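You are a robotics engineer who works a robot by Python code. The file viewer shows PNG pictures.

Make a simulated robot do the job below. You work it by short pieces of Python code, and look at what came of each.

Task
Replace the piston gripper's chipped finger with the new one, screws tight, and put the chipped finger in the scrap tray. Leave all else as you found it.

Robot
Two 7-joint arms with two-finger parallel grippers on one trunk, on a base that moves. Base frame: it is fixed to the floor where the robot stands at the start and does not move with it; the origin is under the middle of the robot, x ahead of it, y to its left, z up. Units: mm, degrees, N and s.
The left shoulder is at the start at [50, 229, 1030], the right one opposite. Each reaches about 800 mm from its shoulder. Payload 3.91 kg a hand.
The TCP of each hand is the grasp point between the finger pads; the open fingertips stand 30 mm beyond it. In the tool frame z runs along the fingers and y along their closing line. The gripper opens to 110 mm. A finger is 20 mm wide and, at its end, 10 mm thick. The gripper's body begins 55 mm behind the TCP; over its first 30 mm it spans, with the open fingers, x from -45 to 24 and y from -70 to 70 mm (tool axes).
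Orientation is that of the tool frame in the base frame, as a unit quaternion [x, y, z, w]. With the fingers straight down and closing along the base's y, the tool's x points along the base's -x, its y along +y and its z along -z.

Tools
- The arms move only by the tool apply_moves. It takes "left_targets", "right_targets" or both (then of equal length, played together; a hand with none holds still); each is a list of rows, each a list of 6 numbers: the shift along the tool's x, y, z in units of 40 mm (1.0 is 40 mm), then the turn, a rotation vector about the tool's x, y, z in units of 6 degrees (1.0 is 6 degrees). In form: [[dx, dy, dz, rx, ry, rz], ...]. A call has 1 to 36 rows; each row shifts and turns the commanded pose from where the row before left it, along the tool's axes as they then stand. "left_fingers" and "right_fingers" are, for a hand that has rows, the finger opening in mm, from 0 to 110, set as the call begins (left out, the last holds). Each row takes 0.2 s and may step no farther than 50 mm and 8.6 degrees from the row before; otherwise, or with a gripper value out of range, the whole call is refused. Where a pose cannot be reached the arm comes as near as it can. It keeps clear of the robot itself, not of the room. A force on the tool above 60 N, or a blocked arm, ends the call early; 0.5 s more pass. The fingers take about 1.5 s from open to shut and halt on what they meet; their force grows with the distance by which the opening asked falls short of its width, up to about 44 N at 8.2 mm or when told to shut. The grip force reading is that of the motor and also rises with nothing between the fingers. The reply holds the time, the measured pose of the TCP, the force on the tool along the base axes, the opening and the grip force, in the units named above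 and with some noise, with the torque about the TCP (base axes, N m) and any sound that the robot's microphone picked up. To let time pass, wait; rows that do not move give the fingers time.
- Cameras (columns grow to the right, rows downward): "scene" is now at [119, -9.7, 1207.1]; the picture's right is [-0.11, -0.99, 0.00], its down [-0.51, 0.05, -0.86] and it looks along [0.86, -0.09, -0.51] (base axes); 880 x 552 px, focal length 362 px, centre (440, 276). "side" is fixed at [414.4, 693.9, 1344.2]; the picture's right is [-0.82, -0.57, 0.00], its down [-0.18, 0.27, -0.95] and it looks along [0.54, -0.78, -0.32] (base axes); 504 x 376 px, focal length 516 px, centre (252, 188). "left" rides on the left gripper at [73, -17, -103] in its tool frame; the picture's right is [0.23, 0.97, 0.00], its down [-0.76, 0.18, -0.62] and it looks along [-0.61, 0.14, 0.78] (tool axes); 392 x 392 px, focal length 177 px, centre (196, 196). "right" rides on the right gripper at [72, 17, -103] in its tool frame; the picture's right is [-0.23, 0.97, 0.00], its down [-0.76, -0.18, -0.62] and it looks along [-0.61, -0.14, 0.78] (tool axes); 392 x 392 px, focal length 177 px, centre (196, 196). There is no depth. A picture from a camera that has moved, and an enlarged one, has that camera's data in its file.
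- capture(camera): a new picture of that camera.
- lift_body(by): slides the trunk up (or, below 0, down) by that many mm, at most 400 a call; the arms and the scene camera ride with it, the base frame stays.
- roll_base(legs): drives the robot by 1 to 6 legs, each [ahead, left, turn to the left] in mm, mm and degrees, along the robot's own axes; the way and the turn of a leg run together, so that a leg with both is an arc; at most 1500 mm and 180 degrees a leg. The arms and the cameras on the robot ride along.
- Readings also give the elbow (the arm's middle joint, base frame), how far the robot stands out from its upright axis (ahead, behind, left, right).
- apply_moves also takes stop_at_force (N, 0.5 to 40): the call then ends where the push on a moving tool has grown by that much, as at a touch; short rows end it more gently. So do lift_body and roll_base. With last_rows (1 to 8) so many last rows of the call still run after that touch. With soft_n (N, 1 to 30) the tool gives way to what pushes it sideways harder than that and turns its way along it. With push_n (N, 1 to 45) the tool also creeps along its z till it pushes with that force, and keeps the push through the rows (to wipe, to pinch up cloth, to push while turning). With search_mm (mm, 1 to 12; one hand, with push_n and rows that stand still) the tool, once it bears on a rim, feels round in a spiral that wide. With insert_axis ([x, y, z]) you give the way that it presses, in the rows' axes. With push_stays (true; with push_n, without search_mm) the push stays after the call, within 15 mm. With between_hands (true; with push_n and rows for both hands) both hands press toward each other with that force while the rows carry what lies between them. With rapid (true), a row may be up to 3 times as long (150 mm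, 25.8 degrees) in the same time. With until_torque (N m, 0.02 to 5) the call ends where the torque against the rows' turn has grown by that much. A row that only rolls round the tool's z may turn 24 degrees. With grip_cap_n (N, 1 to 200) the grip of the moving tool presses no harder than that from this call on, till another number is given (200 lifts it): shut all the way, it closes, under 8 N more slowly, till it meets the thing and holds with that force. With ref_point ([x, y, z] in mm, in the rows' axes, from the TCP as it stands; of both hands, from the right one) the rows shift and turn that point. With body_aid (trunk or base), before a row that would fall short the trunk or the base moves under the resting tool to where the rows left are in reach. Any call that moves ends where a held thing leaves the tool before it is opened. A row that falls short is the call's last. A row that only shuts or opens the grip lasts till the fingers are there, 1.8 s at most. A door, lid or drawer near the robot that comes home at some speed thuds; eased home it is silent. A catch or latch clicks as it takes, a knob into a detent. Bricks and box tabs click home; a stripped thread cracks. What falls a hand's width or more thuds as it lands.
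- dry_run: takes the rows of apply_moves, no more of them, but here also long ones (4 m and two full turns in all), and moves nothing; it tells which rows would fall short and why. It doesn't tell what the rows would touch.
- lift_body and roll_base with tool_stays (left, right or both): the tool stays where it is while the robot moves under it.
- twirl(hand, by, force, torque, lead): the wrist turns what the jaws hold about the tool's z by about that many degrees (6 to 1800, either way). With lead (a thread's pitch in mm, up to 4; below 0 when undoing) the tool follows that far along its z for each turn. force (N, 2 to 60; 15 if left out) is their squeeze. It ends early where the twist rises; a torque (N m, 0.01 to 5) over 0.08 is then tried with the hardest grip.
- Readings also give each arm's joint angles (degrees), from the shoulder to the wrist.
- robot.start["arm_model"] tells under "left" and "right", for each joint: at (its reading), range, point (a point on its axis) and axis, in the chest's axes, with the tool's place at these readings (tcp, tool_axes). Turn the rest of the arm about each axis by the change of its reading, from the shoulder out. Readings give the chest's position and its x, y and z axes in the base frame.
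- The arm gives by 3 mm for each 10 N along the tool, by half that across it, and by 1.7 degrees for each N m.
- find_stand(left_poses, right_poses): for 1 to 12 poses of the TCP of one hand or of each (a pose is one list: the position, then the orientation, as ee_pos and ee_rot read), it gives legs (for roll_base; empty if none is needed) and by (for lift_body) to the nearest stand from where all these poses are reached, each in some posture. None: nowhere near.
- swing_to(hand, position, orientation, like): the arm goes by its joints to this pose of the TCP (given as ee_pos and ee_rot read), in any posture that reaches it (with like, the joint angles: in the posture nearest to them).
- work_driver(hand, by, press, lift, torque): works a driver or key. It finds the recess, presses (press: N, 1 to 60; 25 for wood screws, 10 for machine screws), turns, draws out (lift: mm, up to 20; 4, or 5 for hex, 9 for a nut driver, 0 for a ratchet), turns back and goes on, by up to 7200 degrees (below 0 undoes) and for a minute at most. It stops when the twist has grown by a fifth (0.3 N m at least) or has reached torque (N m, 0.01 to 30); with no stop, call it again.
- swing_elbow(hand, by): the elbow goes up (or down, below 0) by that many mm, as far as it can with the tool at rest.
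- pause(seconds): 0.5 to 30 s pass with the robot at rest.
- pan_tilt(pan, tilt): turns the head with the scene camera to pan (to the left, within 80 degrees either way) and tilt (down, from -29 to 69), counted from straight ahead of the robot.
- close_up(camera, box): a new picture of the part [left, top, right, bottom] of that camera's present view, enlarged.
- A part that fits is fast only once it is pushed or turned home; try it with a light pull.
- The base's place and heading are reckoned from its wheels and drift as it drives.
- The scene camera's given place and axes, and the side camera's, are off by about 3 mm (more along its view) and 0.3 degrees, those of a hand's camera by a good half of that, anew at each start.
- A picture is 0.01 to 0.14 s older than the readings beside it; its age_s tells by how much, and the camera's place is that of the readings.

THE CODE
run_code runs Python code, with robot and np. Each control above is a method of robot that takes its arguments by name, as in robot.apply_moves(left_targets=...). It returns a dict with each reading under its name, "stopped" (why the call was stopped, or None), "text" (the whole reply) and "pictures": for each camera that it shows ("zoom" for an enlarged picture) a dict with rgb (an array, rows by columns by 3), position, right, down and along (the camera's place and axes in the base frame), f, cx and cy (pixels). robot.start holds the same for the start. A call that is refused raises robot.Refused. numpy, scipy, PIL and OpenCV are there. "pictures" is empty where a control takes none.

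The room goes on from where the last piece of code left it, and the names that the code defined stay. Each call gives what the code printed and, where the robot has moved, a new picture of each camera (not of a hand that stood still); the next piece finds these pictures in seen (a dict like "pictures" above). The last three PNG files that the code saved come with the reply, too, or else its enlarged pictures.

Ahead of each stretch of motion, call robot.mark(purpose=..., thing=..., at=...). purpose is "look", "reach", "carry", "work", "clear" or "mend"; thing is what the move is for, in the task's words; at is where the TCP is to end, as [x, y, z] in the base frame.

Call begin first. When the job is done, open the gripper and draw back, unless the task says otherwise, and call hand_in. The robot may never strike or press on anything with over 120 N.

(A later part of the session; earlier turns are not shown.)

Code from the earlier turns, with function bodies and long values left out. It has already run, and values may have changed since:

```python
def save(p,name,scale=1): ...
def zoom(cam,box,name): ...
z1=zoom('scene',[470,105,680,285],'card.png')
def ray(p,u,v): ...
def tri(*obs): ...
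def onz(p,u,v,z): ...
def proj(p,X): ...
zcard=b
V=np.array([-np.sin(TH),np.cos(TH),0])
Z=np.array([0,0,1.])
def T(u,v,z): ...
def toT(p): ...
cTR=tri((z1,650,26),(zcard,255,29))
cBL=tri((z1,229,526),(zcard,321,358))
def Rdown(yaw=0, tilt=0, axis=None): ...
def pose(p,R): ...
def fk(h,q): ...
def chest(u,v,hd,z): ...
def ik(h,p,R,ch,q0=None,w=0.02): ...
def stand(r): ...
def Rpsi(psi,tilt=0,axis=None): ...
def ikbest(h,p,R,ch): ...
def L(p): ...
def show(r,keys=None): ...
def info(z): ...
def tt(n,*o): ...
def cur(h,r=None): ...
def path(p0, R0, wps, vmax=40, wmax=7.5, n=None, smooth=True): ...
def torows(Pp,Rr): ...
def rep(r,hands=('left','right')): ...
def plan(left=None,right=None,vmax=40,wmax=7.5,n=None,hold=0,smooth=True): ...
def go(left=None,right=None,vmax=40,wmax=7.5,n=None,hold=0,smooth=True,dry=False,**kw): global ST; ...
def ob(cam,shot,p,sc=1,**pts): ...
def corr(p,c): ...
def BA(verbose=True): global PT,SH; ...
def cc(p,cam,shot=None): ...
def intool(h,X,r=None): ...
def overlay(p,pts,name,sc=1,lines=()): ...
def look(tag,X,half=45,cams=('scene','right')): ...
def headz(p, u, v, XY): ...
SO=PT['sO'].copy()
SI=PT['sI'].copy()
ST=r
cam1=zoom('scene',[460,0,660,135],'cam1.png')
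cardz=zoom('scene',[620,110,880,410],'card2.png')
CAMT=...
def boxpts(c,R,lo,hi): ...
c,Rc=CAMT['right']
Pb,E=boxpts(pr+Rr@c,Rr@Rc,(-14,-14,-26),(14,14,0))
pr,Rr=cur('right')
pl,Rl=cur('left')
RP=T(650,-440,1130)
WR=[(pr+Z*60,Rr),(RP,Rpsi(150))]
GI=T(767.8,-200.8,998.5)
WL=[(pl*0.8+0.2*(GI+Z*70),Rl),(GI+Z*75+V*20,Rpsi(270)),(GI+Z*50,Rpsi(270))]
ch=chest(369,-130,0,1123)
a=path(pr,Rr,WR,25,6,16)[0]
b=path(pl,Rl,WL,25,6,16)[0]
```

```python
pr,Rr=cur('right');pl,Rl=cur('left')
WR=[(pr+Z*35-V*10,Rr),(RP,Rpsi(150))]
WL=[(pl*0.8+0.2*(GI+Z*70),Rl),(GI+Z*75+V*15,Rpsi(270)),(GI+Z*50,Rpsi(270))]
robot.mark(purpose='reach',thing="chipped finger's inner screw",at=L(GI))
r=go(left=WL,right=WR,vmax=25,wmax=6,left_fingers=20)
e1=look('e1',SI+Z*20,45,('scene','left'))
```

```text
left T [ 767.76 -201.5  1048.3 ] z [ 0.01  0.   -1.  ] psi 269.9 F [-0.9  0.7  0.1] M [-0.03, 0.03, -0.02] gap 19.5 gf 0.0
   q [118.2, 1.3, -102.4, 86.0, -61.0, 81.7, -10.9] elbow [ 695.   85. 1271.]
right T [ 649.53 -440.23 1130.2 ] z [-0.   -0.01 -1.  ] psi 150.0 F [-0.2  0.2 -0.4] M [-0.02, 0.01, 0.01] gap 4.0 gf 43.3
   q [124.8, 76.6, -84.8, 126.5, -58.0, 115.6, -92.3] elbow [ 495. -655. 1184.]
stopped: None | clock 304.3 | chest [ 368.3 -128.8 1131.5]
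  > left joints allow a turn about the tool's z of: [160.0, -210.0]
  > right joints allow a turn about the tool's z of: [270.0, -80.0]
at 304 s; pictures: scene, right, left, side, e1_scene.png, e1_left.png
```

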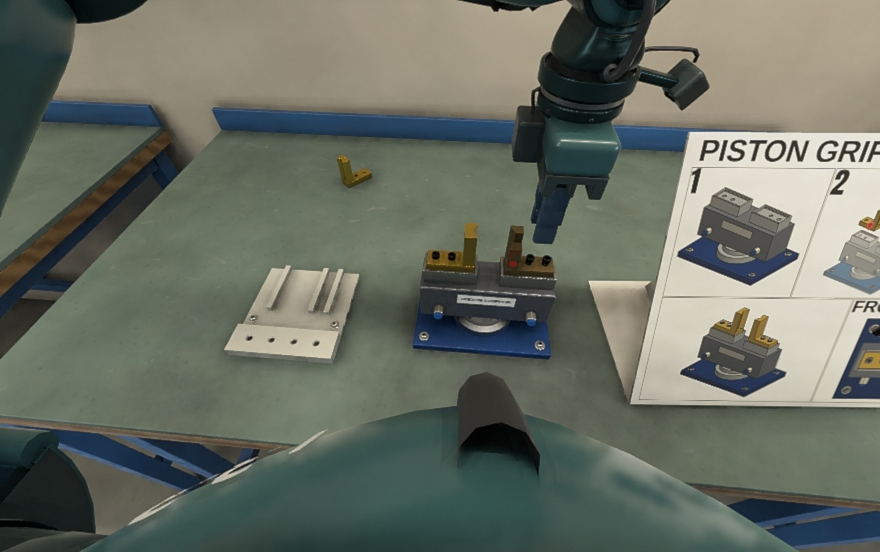

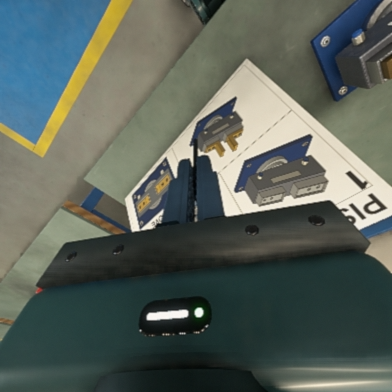

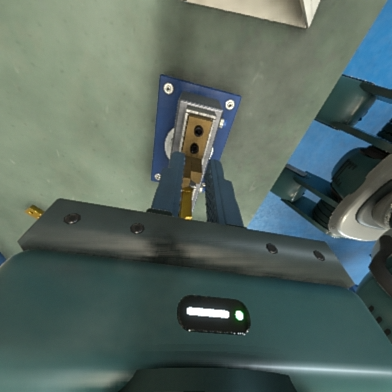

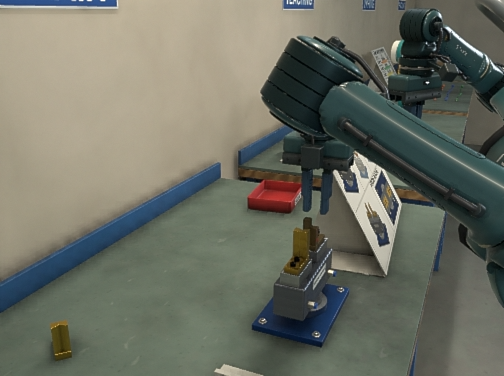

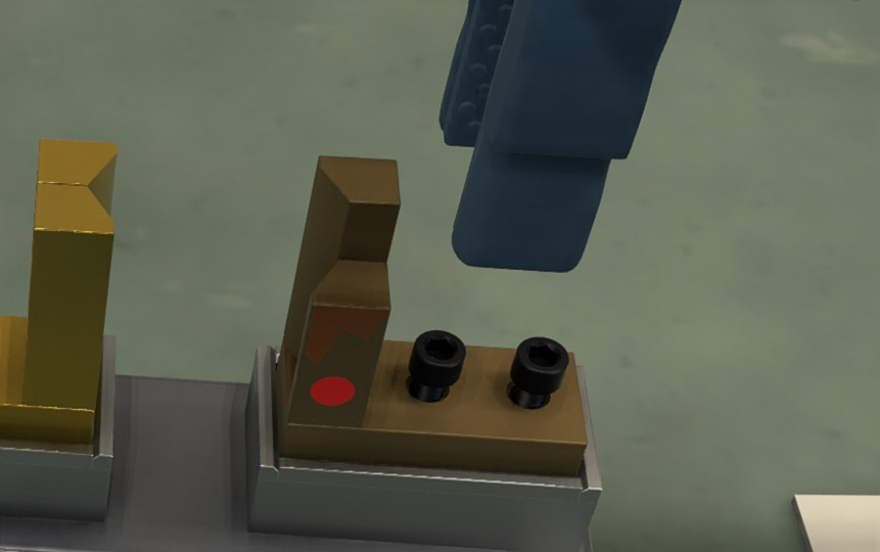

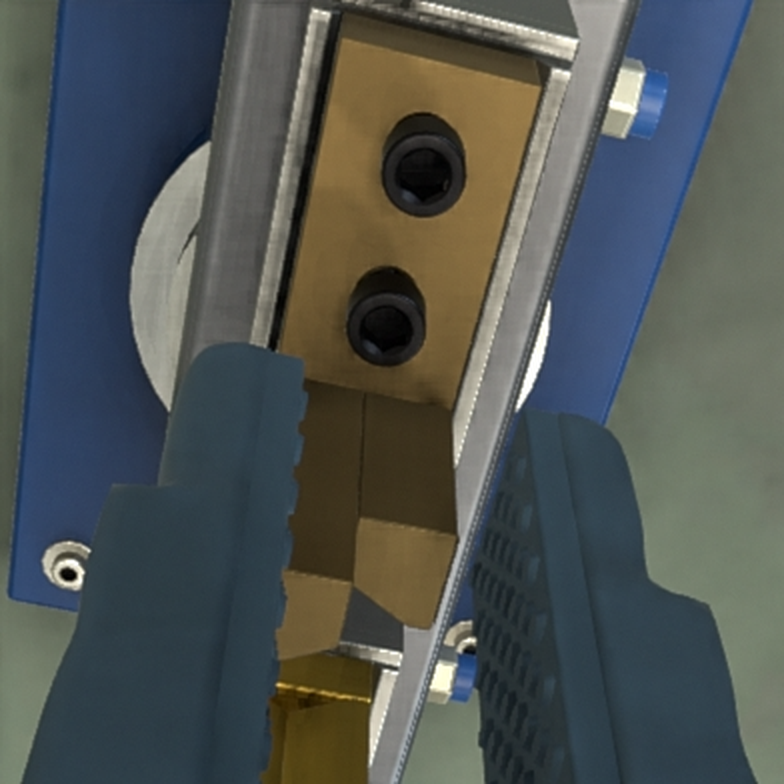

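```python
ob('scene','s5',e1['scene'],sI5=(439,349),sO5=(541,356),fFO=(586,443),fBO=(574,352),cBI=(319,156),cBO=(397,160),t1=(113,232),t2=(35,229),t3=(40,141),t4=(116,144))
ob('left','l5',e1['left'],2,sI5=(386,329),sO5=(424,175),fFO=(541,86),fBO=(341,39))
BA()
pl,Rl=cur('left')
def fingers(p,R,gap):
    E=[]
    for s in (1,-1): E+=boxpts(p,R,(-10,min(s*gap/2,s*(gap/2+10)),0),(10,max(s*gap/2,s*(gap/2+10)),30))[1]
    return E
overlay(cc(e1['scene'],'scene','s5'),[],'o1.png',1,fingers(pl,Rl,19.5))
overlay(cc(e1['left'],'left','l5'),[],'o2.png',2,fingers(pl,Rl,19.5))
sd=zoom('side',[270,120,380,240],'o3.png')
print('card TL',toT(tri((cc(cardz,'scene'),537,28),(z1,144,53),(zcard,186,94))[0]))
```

```text
scene [-1.81 -0.   -1.54  0.26 -0.11 -0.1 ]
left [ 0.57  0.01 -0.51 -0.29  0.21 -0.02]
right [-0.76 -0.73 -0.85  0.07  0.09 -0.11]
side [ 0. -0. -0.  0. -0. -0.]
bL [732.7 165.5 856.6] [0.5 0.7 1. ] | bR [732.6  48.8 857.1] [0.4 0.4 0.7] | blkBR [717.3  37.1 861.6] [0.4 0.4 0.7] | blkFR [677.6  36.9 861.2] [0.4 0.4 0.7] | cBI [ 779.5 -171.5 1011.9] [0.3 0.3 0.5] | cBO [ 779.4 -185.1 1012.2] [0.3 0.3 0.5] | fBO [ 779.6 -227.   966. ] [0.3 0.3 0.6] | fFO [ 756.1 -226.9  966. ] [0.3 0.3 0.5] | h1 [697.3  62.  861.6] [0.4 0.4 0.7] | h2 [697.3  92.  861.7] [0.4 0.4 0.7] | h3 [697.3 122.2 861.8] [0.4 0.5 0.7] | h4 [697.4 152.2 861.6] [0.5 0.5 0.8] | k5 [772.9 107.6 866.2] [0.4 0.5 0.9] | ksh [805.9  62.5 863.8] [0.4 0.4 0.9] | kshA [ 823.1  -65.5 1084.1] [0.4 0.4 0.5] | ktip [772.6 155.3 863.9] [0.4 0.6 0.9] | lI [ 767.6 -108.2  972.1] [0.4 0.3 0.6] | lO [767.8 -89.4 971.8] [0.4 0.3 0.6] | pBL [827.5 177.5 851.2] [0.6 0.8 1.1] | pBR [827.8  37.7 851.3] [0.5 0.5 1. ] | rib1 [748.3 147.  859.9] [0.5 0.7 1. ] | rib2 [748.3  86.9 860.1] [0.4 0.4 0.8] | rib3 [748.1  63.7 860. ] [0.4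 0.4 0.7] | sI [ 767.8 -198.3  971.5] [0.3 0.3 0.5] | sI5 [ 767.8 -198.5  976.4] [0.4 0.3 0.6] | sO [ 767.8 -217.   971.7] [0.3 0.3 0.6] | sO4 [ 767.7 -217.1  973.1] [0.4 0.3 0.6] | sO5 [ 767.8 -217.4  976.3] [0.4 0.3 0.6] | t1 [ 756.6 -135.2 1011.5] [0.4 0.3 0.5] | t2 [ 755.9 -121.5 1011.8] [0.4 0.3 0.5] | t3 [ 780.1 -121.5 1010.8] [0.4 0.3 0.5] | t4 [ 779.6 -135.2 1011.6] [0.4 0.3 0.5] | tipA [ 768.3 -217.7  979.7] [0.4 0.3 0.6] | tipB [ 767.6 -218.1  978.5] [0.4 0.3 0.6] | 
rms px 0.6977896028715417 [('l1', 't2', array([-2.9, -2.5])), ('r1', 't4', array([ 0.6, -2.3]))]
card TL [ 809.52 -323.22 1111.06]
at 304 s; pictures: o1.png, o2.png, o3.png
```

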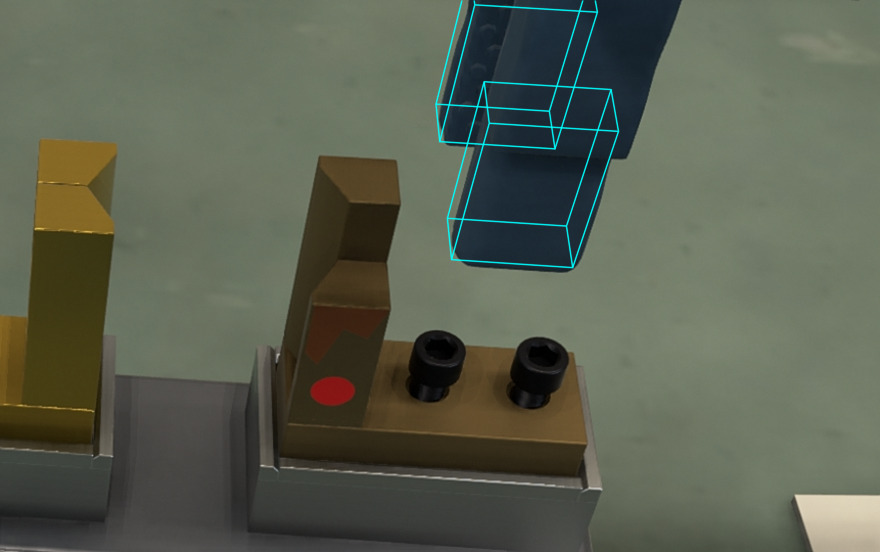

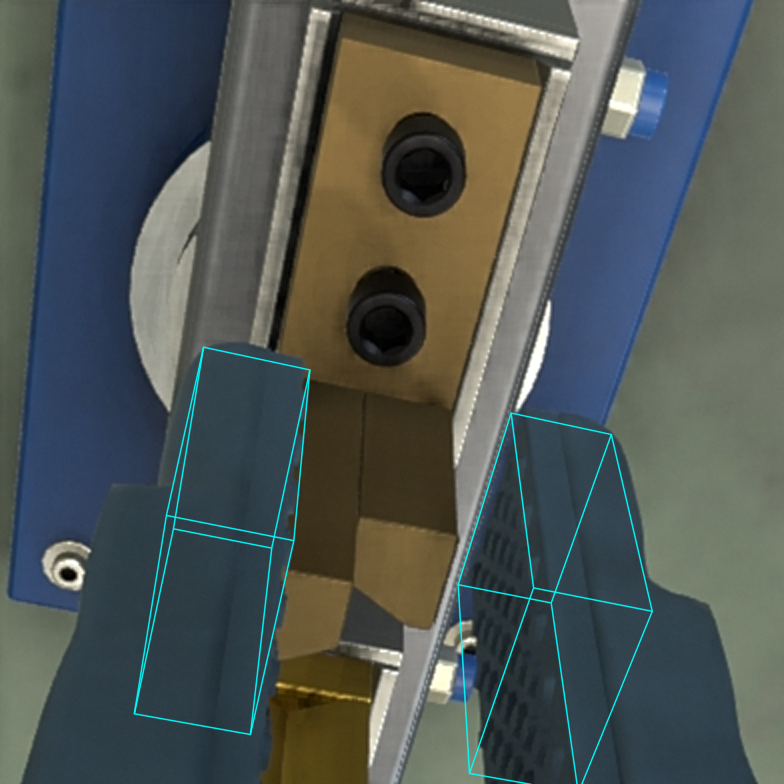

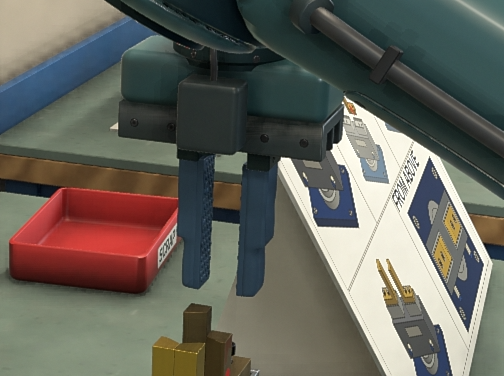

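```python
GI=T(767.8,-201,999)
r=go(left=[(GI,Rpsi(270))],vmax=14,left_fingers=16)
pl,Rl=cur('left');print(intool('left',PT['sI5']))
r=robot.apply_moves(left_targets=[[0]*6],left_fingers=0,grip_cap_n=20);ST=r;rep(r,['left'])
SCR_I=intool('left',PT['sI5']);print(SCR_I);STgI=ST
e2=look('e2',SI+Z*8,35,('scene','left'))
```

```text
left T [ 768.21 -200.77 1000.  ] z [-0.   -0.01 -1.  ] psi 269.9 F [ 1.2  0.2 -0.1] M [-0.04, 0.0, -0.02] gap 15.8 gf 0.2
   q [113.8, 1.5, -105.6, 88.8, -65.0, 76.4, -9.1] elbow [ 706.   88. 1252.]
stopped: None | clock 305.9 | chest [ 368.2 -128.9 1131.6]
  > left joints allow a turn about the tool's z of: [160.0, -210.0]
[-2.4   0.31 23.57]
left T [ 768.21 -200.77 1000.  ] z [-0.   -0.01 -1.  ] psi 269.9 F [0.4 0.1 0.1] M [0.0, 0.01, 0.01] gap 8.5 gf 19.7
   q [113.8, 1.5, -105.6, 88.8, -65.0, 76.4, -9.2] elbow [ 706.   88. 1252.]
stopped: None | clock 306.7 | chest [ 368.  -129.  1131.6]
  > left joints allow a turn about the tool's z of: [160.0, -210.0]
[-2.4   0.31 23.57]
at 307 s; pictures: scene, left, side, e2_scene.png, e2_left.png
```

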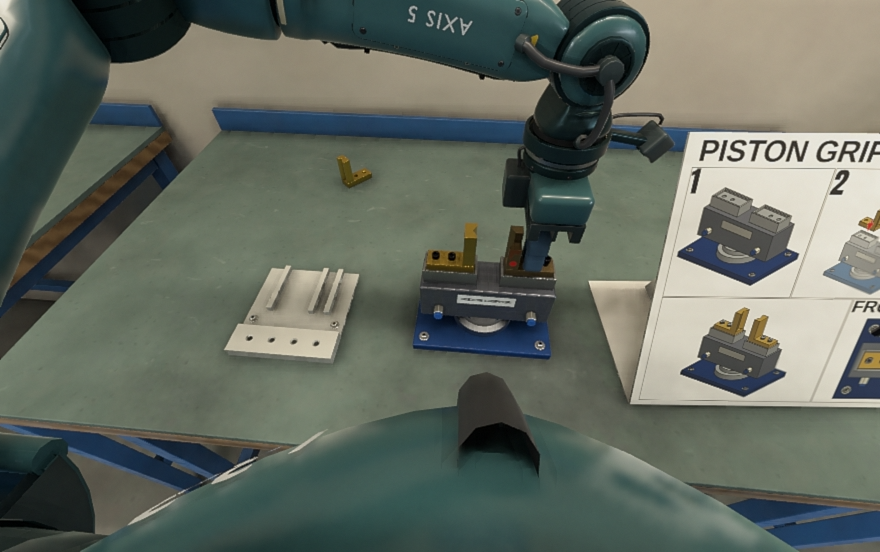

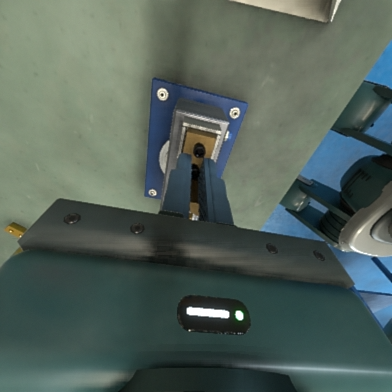

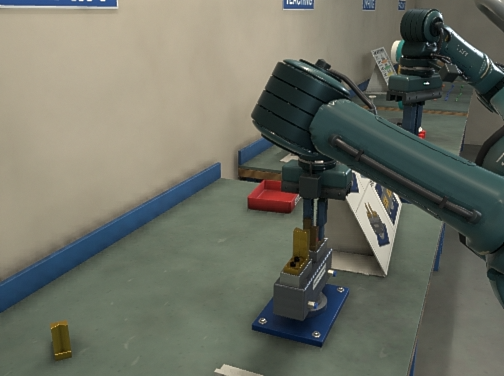

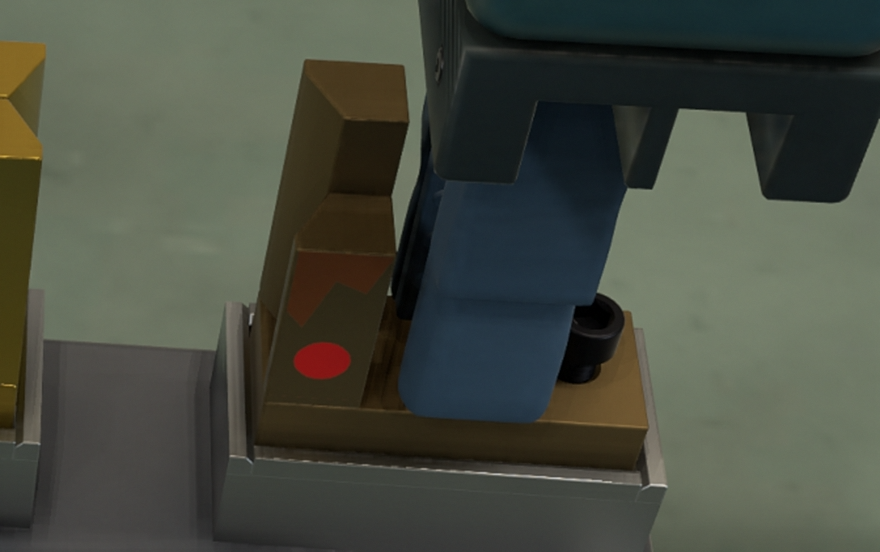

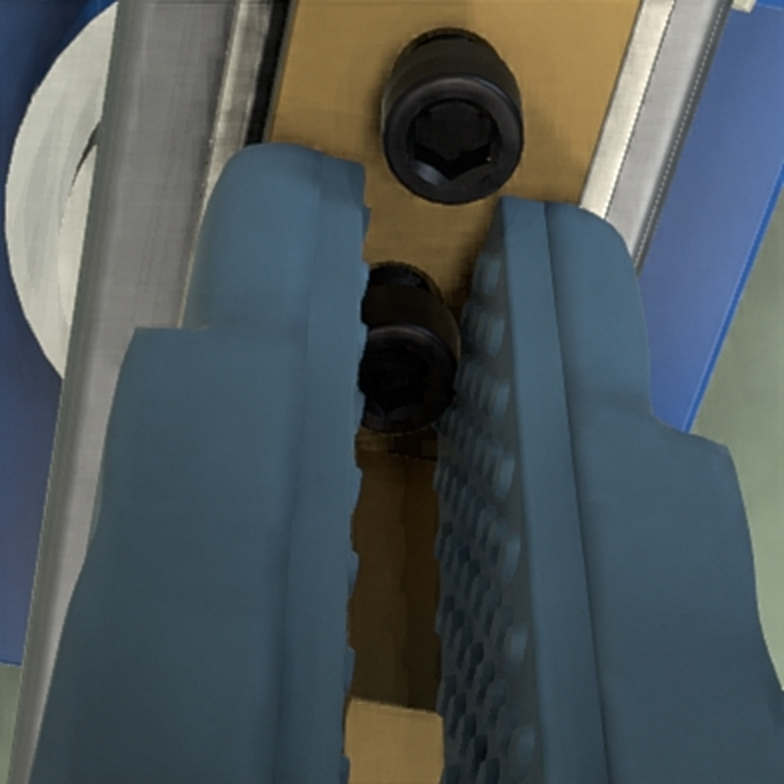

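```python
H1=PT['h1'].copy();H2=PT['h2'].copy()
robot.mark(purpose='carry',thing="chipped finger's inner screw",at=L(H2+Z*35))
pl,Rl=cur('left')
r=go(left=[(pl+Z*20,Rl)],n=4,stop_at_force=6)
e3=look('e3',SI+Z*20,35,('scene','left'))
```

```text
left T [ 768.03 -201.65 1019.8 ] z [-0.   -0.01 -1.  ] psi 269.9 F [-0.   0.5 -1.1] M [0.0, 0.0, 0.02] gap 8.5 gf 19.7
   q [116.3, 1.6, -104.8, 87.9, -62.4, 78.0, -10.2] elbow [ 699.   92. 1262.]
stopped: None | clock 308.1 | chest [ 369.2 -129.7 1129.4]
  > left joints allow a turn about the tool's z of: [160.0, -210.0]
at 308 s; pictures: scene, left, side, e3_scene.png, e3_left.png
```

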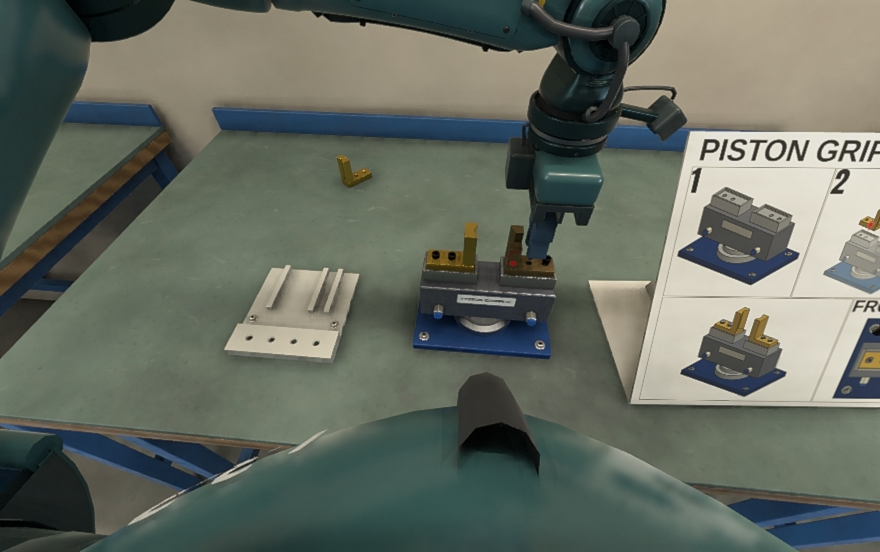

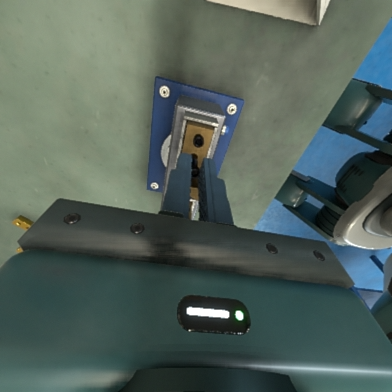

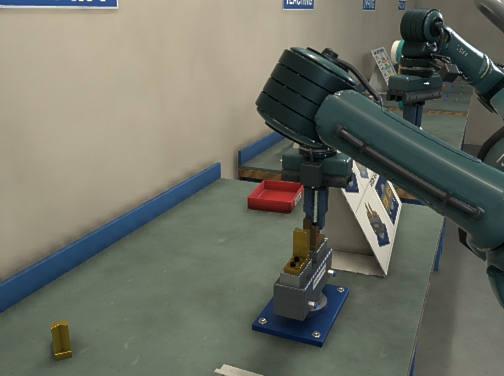

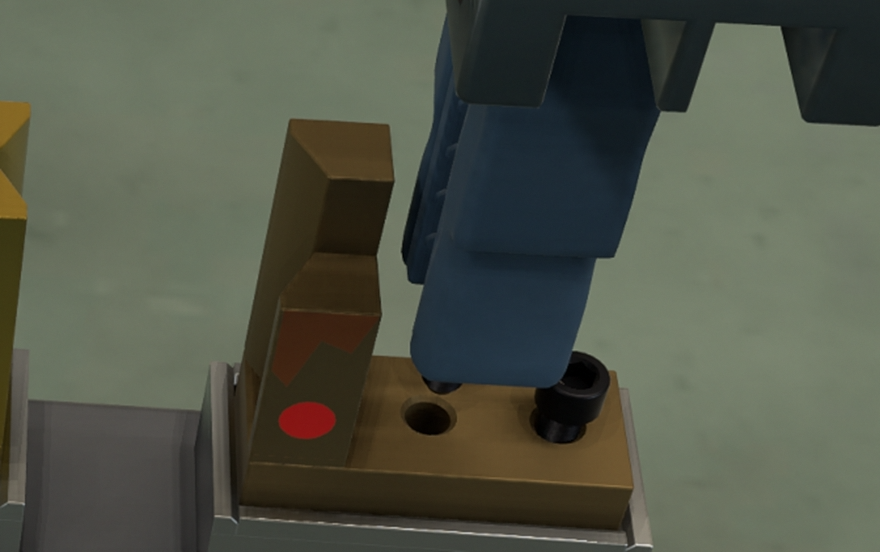

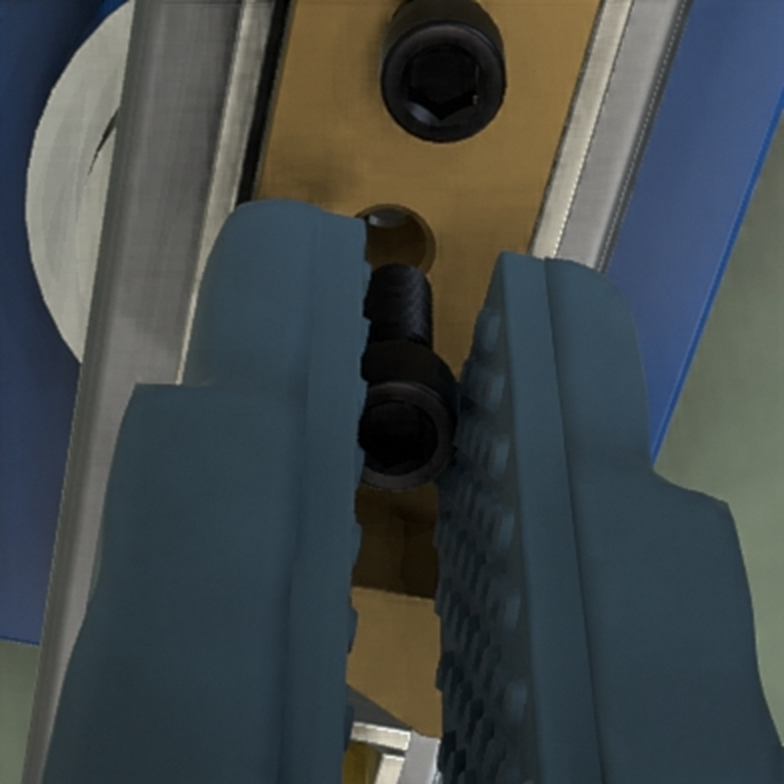

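```python
pl,Rl=cur('left');R270=Rpsi(270)
STIP=np.array([-2.4,0,45.6])
PH=H2+Z*6-R270@STIP
W=[(pl+Z*58,R270),(T(745,-90,1078),R270),(PH+Z*60,R270),(PH,R270)]
print(np.array([toT(x+R270@STIP) for x in path(pl,Rl,W,30)[0]]).round(0).tolist())
r=go(left=W,vmax=30)
e4=look('e4',H2+Z*8,35,('scene','left'))
```

```text
[[768.0, -199.0, 974.0], [768.0, -199.0, 989.0], [768.0, -198.0, 1010.0], [766.0, -187.0, 1027.0], [761.0, -165.0, 1032.0], [755.0, -136.0, 1032.0], [749.0, -109.0, 1031.0], [743.0, -82.0, 1026.0], [737.0, -57.0, 1015.0], [730.0, -33.0, 1001.0], [724.0, -9.0, 986.0], [718.0, 16.0, 972.0], [711.0, 40.0, 958.0], [705.0, 64.0, 944.0], [700.0, 83.0, 927.0], [698.0, 91.0, 904.0], [697.0, 92.0, 882.0], [697.0, 92.0, 868.0]]
left T [697.45  91.4  912.9 ] z [-0.01  0.   -1.  ] psi 269.7 F [ 0.5 -0.3  0.5] M [0.04, -0.01, 0.01] gap 8.5 gf 19.9
   q [113.0, 58.9, -121.6, 132.9, -88.9, 73.7, -19.7] elbow [ 585.  354. 1190.]
stopped: None | clock 311.8 | chest [ 369.3 -129.8 1129.4]
  > left joints allow a turn about the tool's z of: [150.0, -190.0]
at 312 s; pictures: scene, left, side, e4_scene.png, e4_left.png
```

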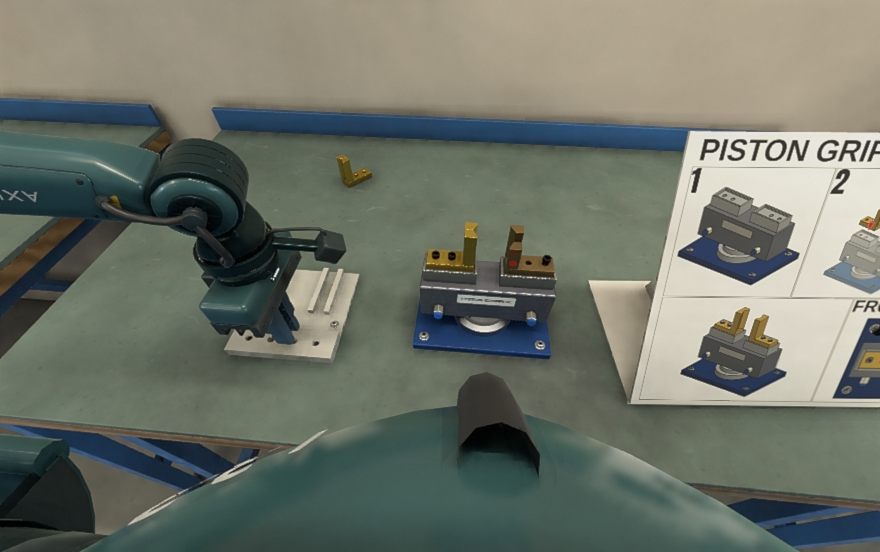

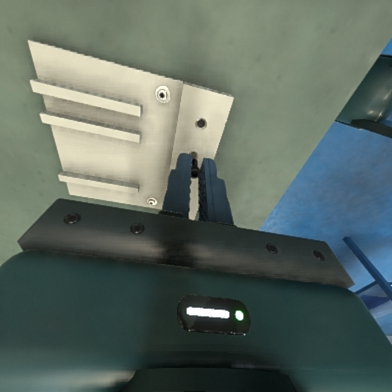

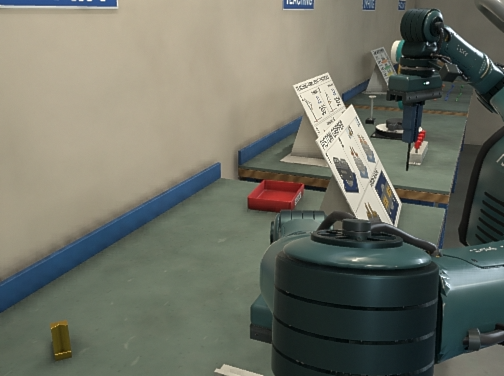

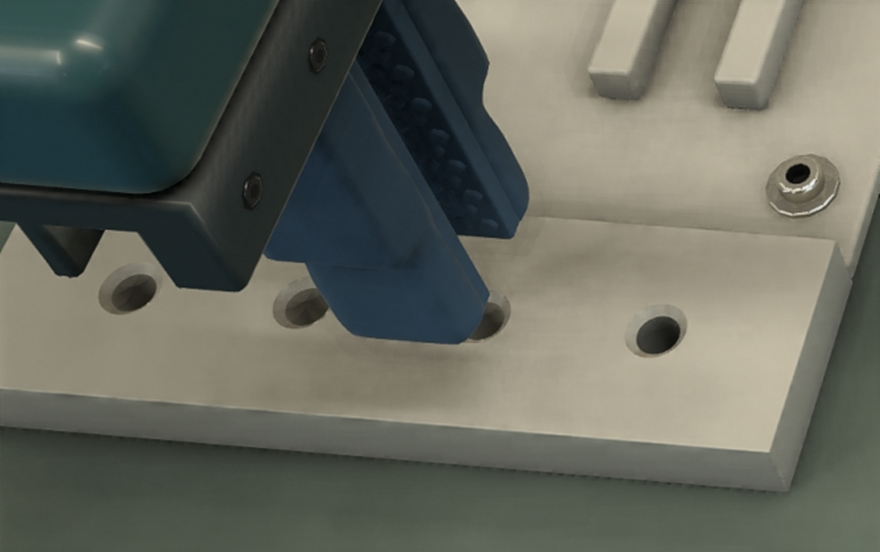

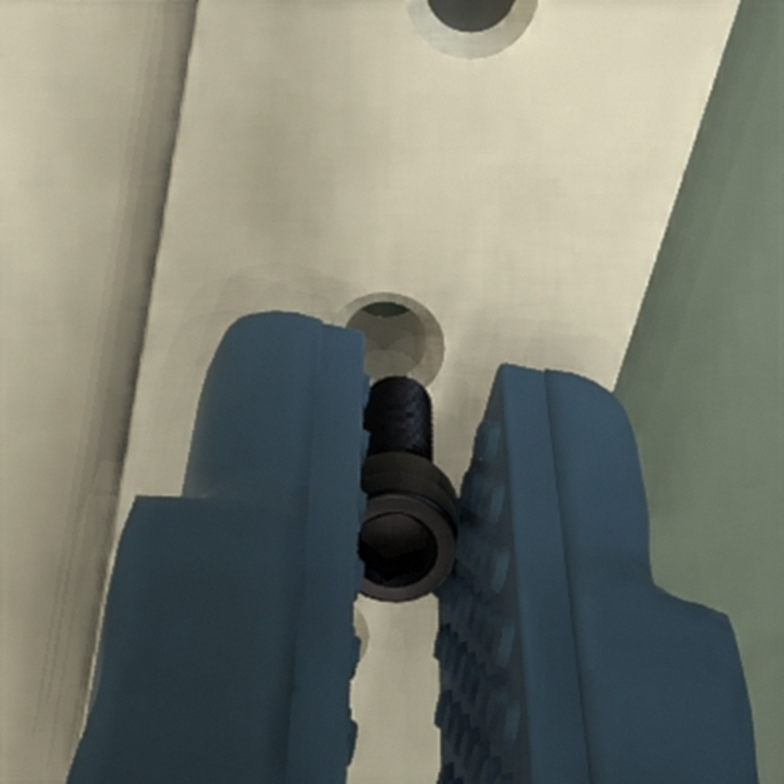

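```python
def ontool(p,cam,h,u,v,zt,r=None):
    o,d=ray(cc(p,cam),u,v);pp,R=cur(h,r);o=R.T@(o-pp);d=R.T@d
    return o+d*(zt-o[2])/d[2]
p=e4['left']
print('head',ontool(p,'left','left',401/2,547/2,23.6),'tip',ontool(p,'left','left',398/2,408/2,45.6))
hh=onz(cc(p,'left'),391/2,344/2,H2[2]);print('hole',toT(hh),intool('left',hh),intool('left',H2))
def circ(c,r,R=np.eye(3),n=24):
    P_=[c+R@np.array([r*np.cos(a),r*np.sin(a),0]) for a in np.linspace(0,2*np.pi,n+1)];return list(zip(P_[:-1],P_[1:]))
pl,Rl=cur('left')
overlay(cc(p,'left'),[],'o1.png',2,circ(H2,4.8)+circ(pl+Rl@STIP,3,Rl)+circ(pl+Rl@np.array([-2.4,0,23.6]),5,Rl));
```

```text
head [-3.06  1.96 23.6 ] tip [-3.28  1.71 45.6 ]
hole [696.74  91.89 861.75] [-0.46  0.42 51.16] [-0.62 -0.09 51.15]
at 312 s; pictures: o1.png
```

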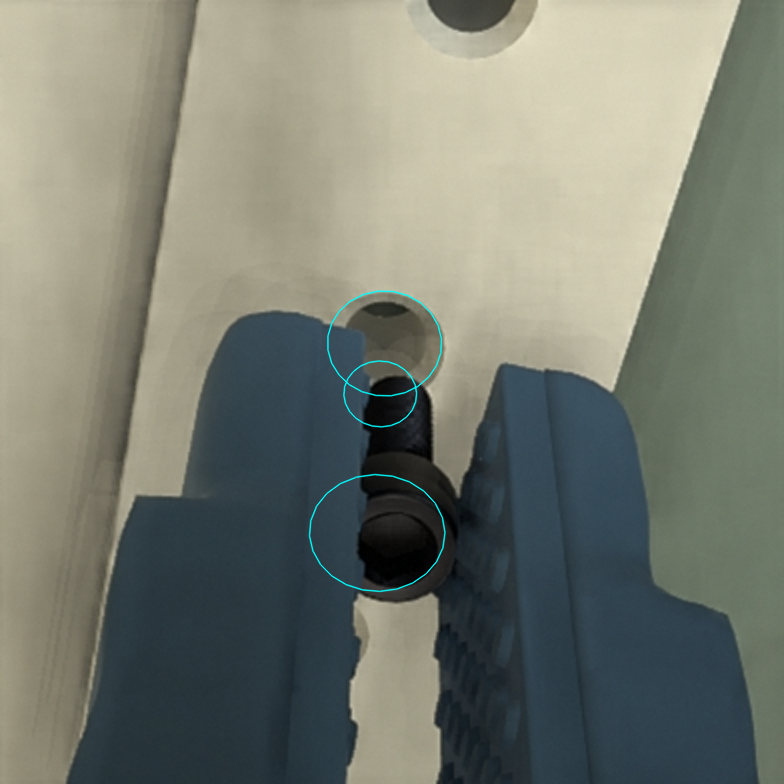

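```python
pl,Rl=cur('left')
d=Rl@np.array([2.7,-1.1,0])
tgt=pl+d;tgt[2]=893.5
rows=torows(np.array([pl,pl+d*0.8-Z*1.0,pl+d-Z*3,pl+d-Z*7,pl+d-Z*13,tgt]),np.array([Rl]+[R270]*5))
r=robot.apply_moves(left_targets=rows,stop_at_force=6);ST=r;rep(r,['left'])
e5=look('e5',H2+Z*8,35,('scene','left'))
```

```text
left T [698.22  87.99 896.2 ] z [ 0. -0. -1.] psi 270.3 F [ 0.4  0.5 -0.2] M [-0.01, -0.03, 0.03] gap 8.5 gf 19.4
   q [110.1, 57.6, -122.6, 132.5, -92.7, 71.5, -17.4] elbow [ 593.  351. 1184.]
stopped: None | clock 313.3 | chest [ 369.3 -129.8 1129.4]
  > left joints allow a turn about the tool's z of: [150.0, -190.0]
at 313 s; pictures: scene, left, side, e5_scene.png, e5_left.png
```

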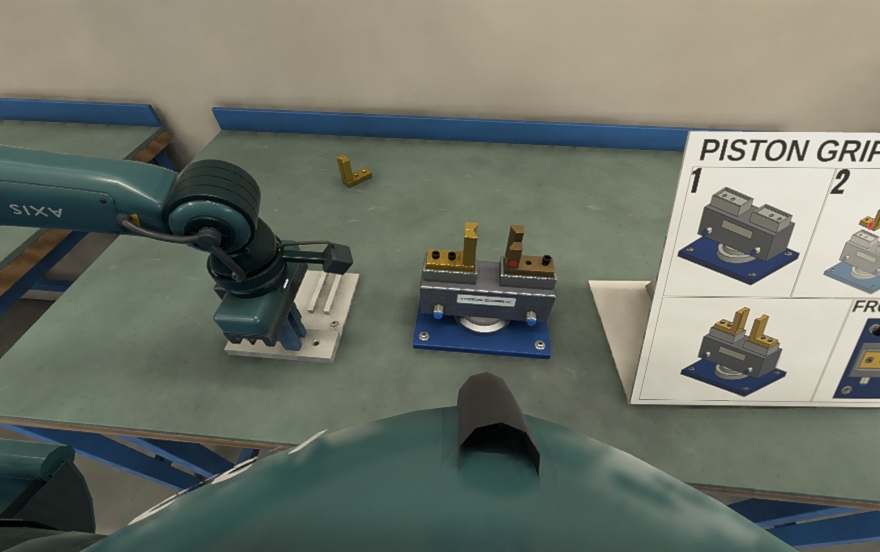

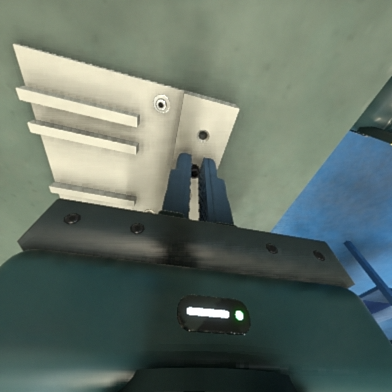

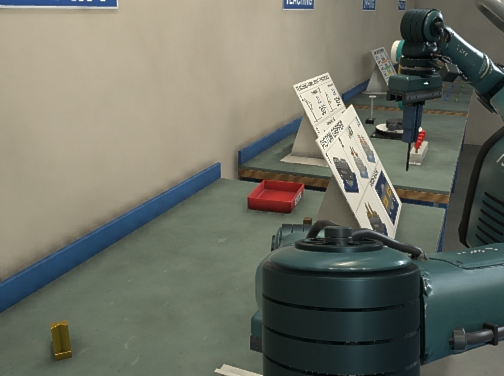

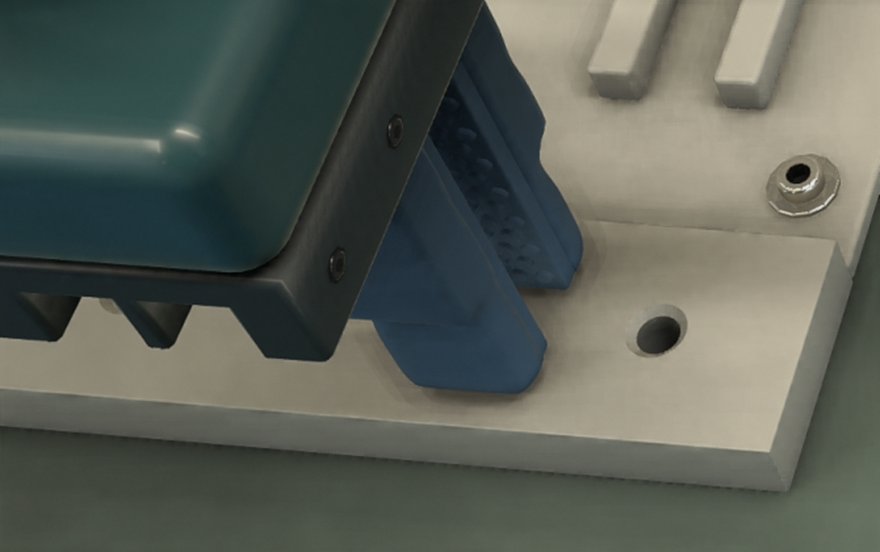

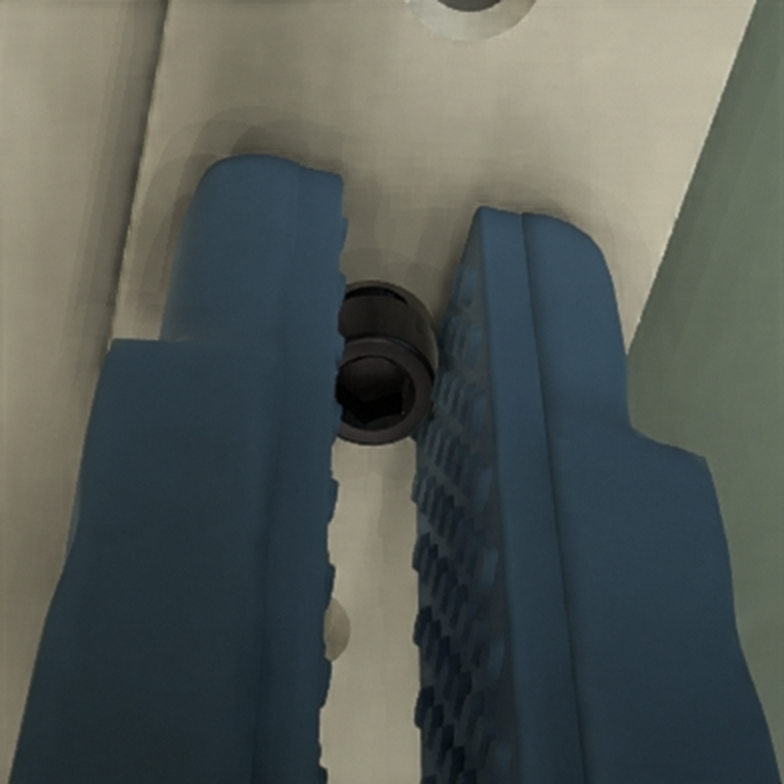

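```python
GO=T(767.8,-215.5,998.5)
robot.mark(purpose='clear',thing="chipped finger's inner screw",at=L(cur('left')[0]+Z*50))
r=robot.apply_moves(left_targets=[[0]*6],left_fingers=18);ST=r
pl,Rl=cur('left')
robot.mark(purpose='reach',thing="chipped finger's outer screw",at=L(GO))
W=[(pl+Z*60,R270),(T(745,-70,1065),R270),(GO+Z*68,R270),(GO+Z*16,R270)]
print(np.array([toT(x+R270@np.array([0,0,30])) for x in path(pl,Rl,W,32)[0]]).round(0).tolist())
r=go(left=W,vmax=32)
e6=look('e6',SO+Z*8,35,('scene','left'))
e7=look('e7',H2,35,('scene',))
```

```text
[[698.0, 88.0, 866.0], [698.0, 88.0, 882.0], [699.0, 86.0, 905.0], [702.0, 75.0, 930.0], [708.0, 54.0, 949.0], [716.0, 29.0, 967.0], [723.0, 4.0, 984.0], [731.0, -22.0, 1002.0], [738.0, -47.0, 1019.0], [745.0, -74.0, 1031.0], [750.0, -103.0, 1035.0], [755.0, -135.0, 1036.0], [760.0, -166.0, 1036.0], [764.0, -194.0, 1033.0], [767.0, -211.0, 1020.0], [768.0, -216.0, 1001.0], [768.0, -216.0, 984.0]]
left T [ 768.13 -215.83 1013.2 ] z [ 0.01  0.   -1.  ] psi 269.9 F [-0.9  0.2 -0.1] M [-0.02, 0.0, -0.02] gap 17.7 gf 0.1
   q [114.4, -1.3, -104.0, 85.3, -64.4, 78.8, -9.1] elbow [ 700.   71. 1253.]
stopped: None | clock 317.4 | chest [ 367.6 -130.9 1129.5]
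  > left joints allow a turn about the tool's z of: [160.0, -210.0]
at 317 s; pictures: scene, left, side, e6_scene.png, e6_left.png, e7_scene.png
```

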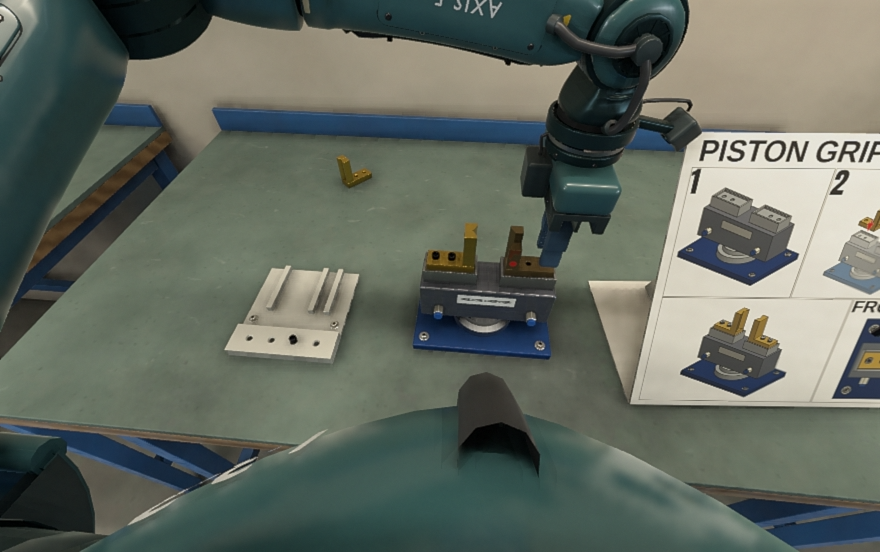

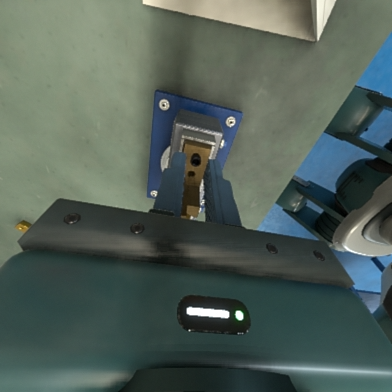

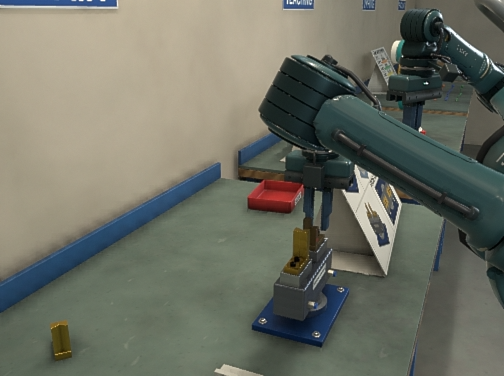

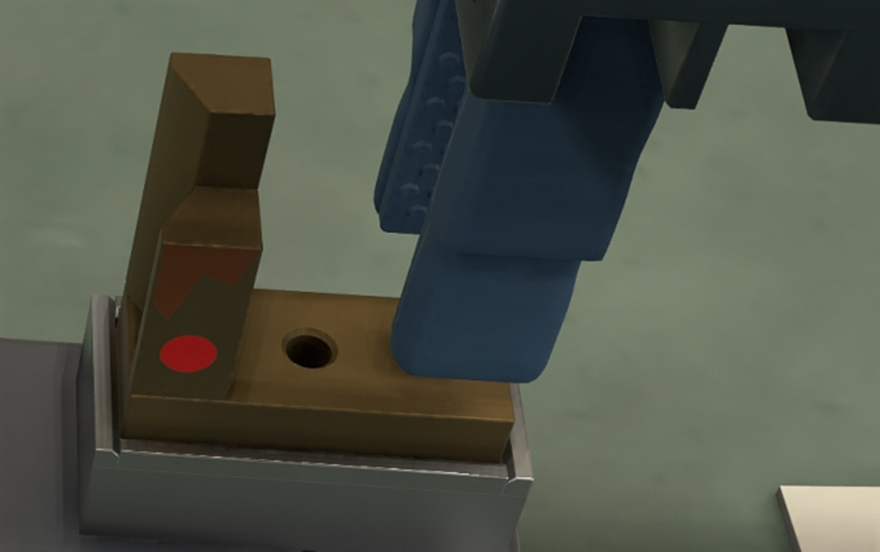

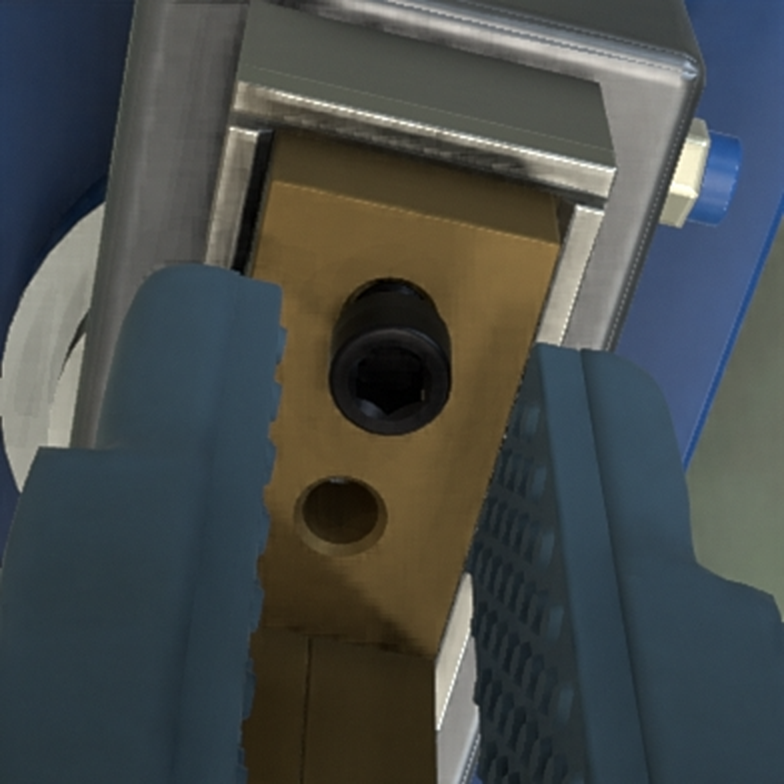

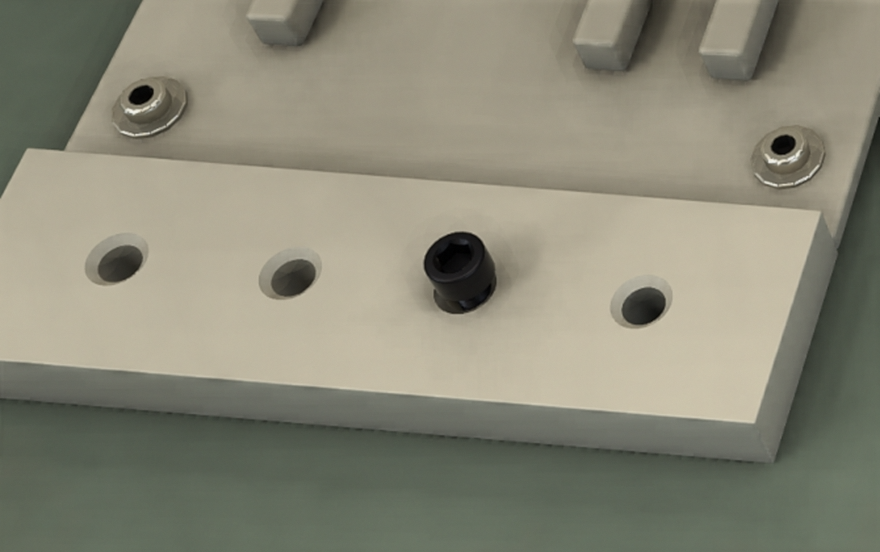

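```python
CTL=T(809.5,-323.2,1111);CBL=cBL[0];CTR=cTR[0]
def segd(p,a,b):
    t=np.clip((p-a)@(b-a)/((b-a)@(b-a)),0,1);return np.linalg.norm(p-a-t*(b-a))
def camgap(p,R,h='left'):
    c,Rc=CAMT[h];Pb,E=boxpts(p+R@c,R@Rc,(-12,-12,-25),(12,12,0))
    pts=[a+(b-a)*t for a,b in E for t in np.linspace(0,1,8)]
    return min(min(segd(x,CTL,CBL),segd(x,CTL,CTR)) for x in pts)
pl,Rl=cur('left');print(camgap(pl,Rl),camgap(GO,R270))
z=zoom('scene',[640,85,740,175],'o1.png')
c,Rc=CAMT['left'];overlay(cc(z,'scene'),[CTL],'o1.png',1,boxpts(pl+Rl@c,Rl@Rc,(-12,-12,-25),(12,12,0))[1])
print(headz(cc(e7['scene'],'scene'),455,258,H2))
ob('scene','s6',e6['scene'],hI=(310,348),fFO=(514,421),cBI=(171,53),cBO=(270,58))
ob('left','l6',e6['left'],2,hI=(340.5,516),fFO=(557,245),fBO=(272,180),sO5=(390,381))
print(toT(tri((cc(e6['scene'],'scene'),310,348),(cc(e6['left'],'left'),340.5/2,516/2))[0]))
```

```text
22.219278601430766 15.224397390120004
(np.float64(870.345131084903), np.float64(1.188775923183291))
[ 767.47 -197.97  966.82]
at 317 s; pictures: o1.png
```

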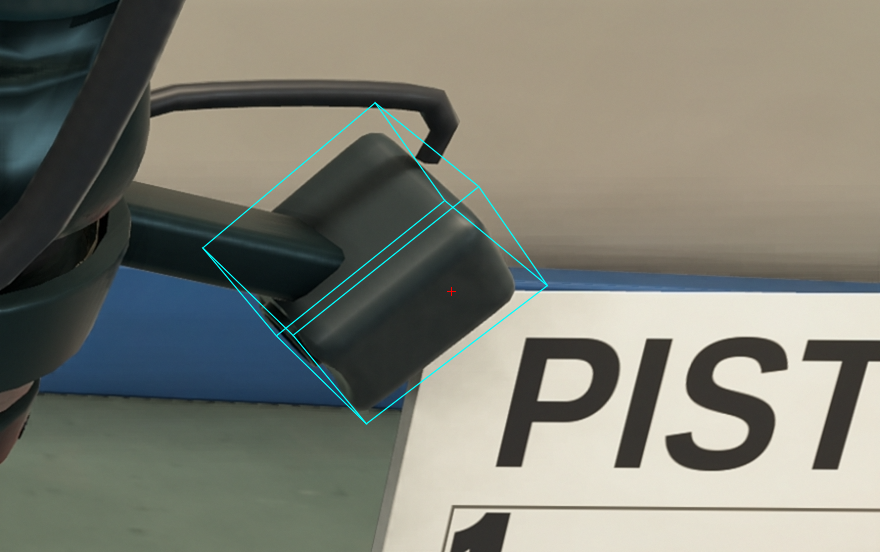

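```python
r=go(left=[(GO,R270)],n=3)
r=robot.apply_moves(left_targets=[[0]*6],left_fingers=0,grip_cap_n=20);ST=r;rep(r,['left'])
SCR_O=intool('left',PT['sO5']);print(SCR_O)
robot.mark(purpose='carry',thing="chipped finger's outer screw",at=L(H1+Z*35))
pl,Rl=cur('left')
r=go(left=[(pl+Z*18,Rl)],n=4,stop_at_force=6)
e8=look('e8',SO+Z*20,35,('scene','left'))
```

```text
left T [ 766.66 -215.55  997.9 ] z [-0.  0. -1.] psi 269.9 F [ 0.  -0.4 -0.2] M [-0.02, 0.04, -0.02] gap 17.7 gf 0.1
   q [113.5, -1.7, -105.9, 85.9, -64.5, 76.6, -9.0] elbow [ 705.   76. 1249.]
stopped: None | clock 318.4 | chest [ 368.2 -130.4 1132.1]
  > left joints allow a turn about the tool's z of: [160.0, -210.0]
left T [ 766.97 -215.5   998.  ] z [-0.  0. -1.] psi 269.9 F [-0.5 -0.1 -0.6] M [-0.03, 0.01, -0.01] gap 8.5 gf 24.2
   q [113.5, -1.7, -105.9, 85.9, -64.6, 76.6, -9.0] elbow [ 705.   76. 1249.]
stopped: None | clock 319.1 | chest [ 368.1 -130.4 1132.1]
  > left joints allow a turn about the tool's z of: [160.0, -210.0]
[ 1.95 -0.85 21.65]
left T [ 766.88 -216.   1017.6 ] z [-0.  0. -1.] psi 269.9 F [0.4 0.1 0.8] M [0.01, 0.02, 0.05] gap 8.5 gf 23.5
   q [115.0, -1.4, -104.3, 85.3, -63.2, 78.6, -9.5] elbow [ 699.   74. 1260.]
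stopped: None | clock 320.4 | chest [ 368.1 -130.4 1132.1]
  > left joints allow a turn about the tool's z of: [160.0, -210.0]
at 320 s; pictures: scene, left, side, e8_scene.png, e8_left.png
```

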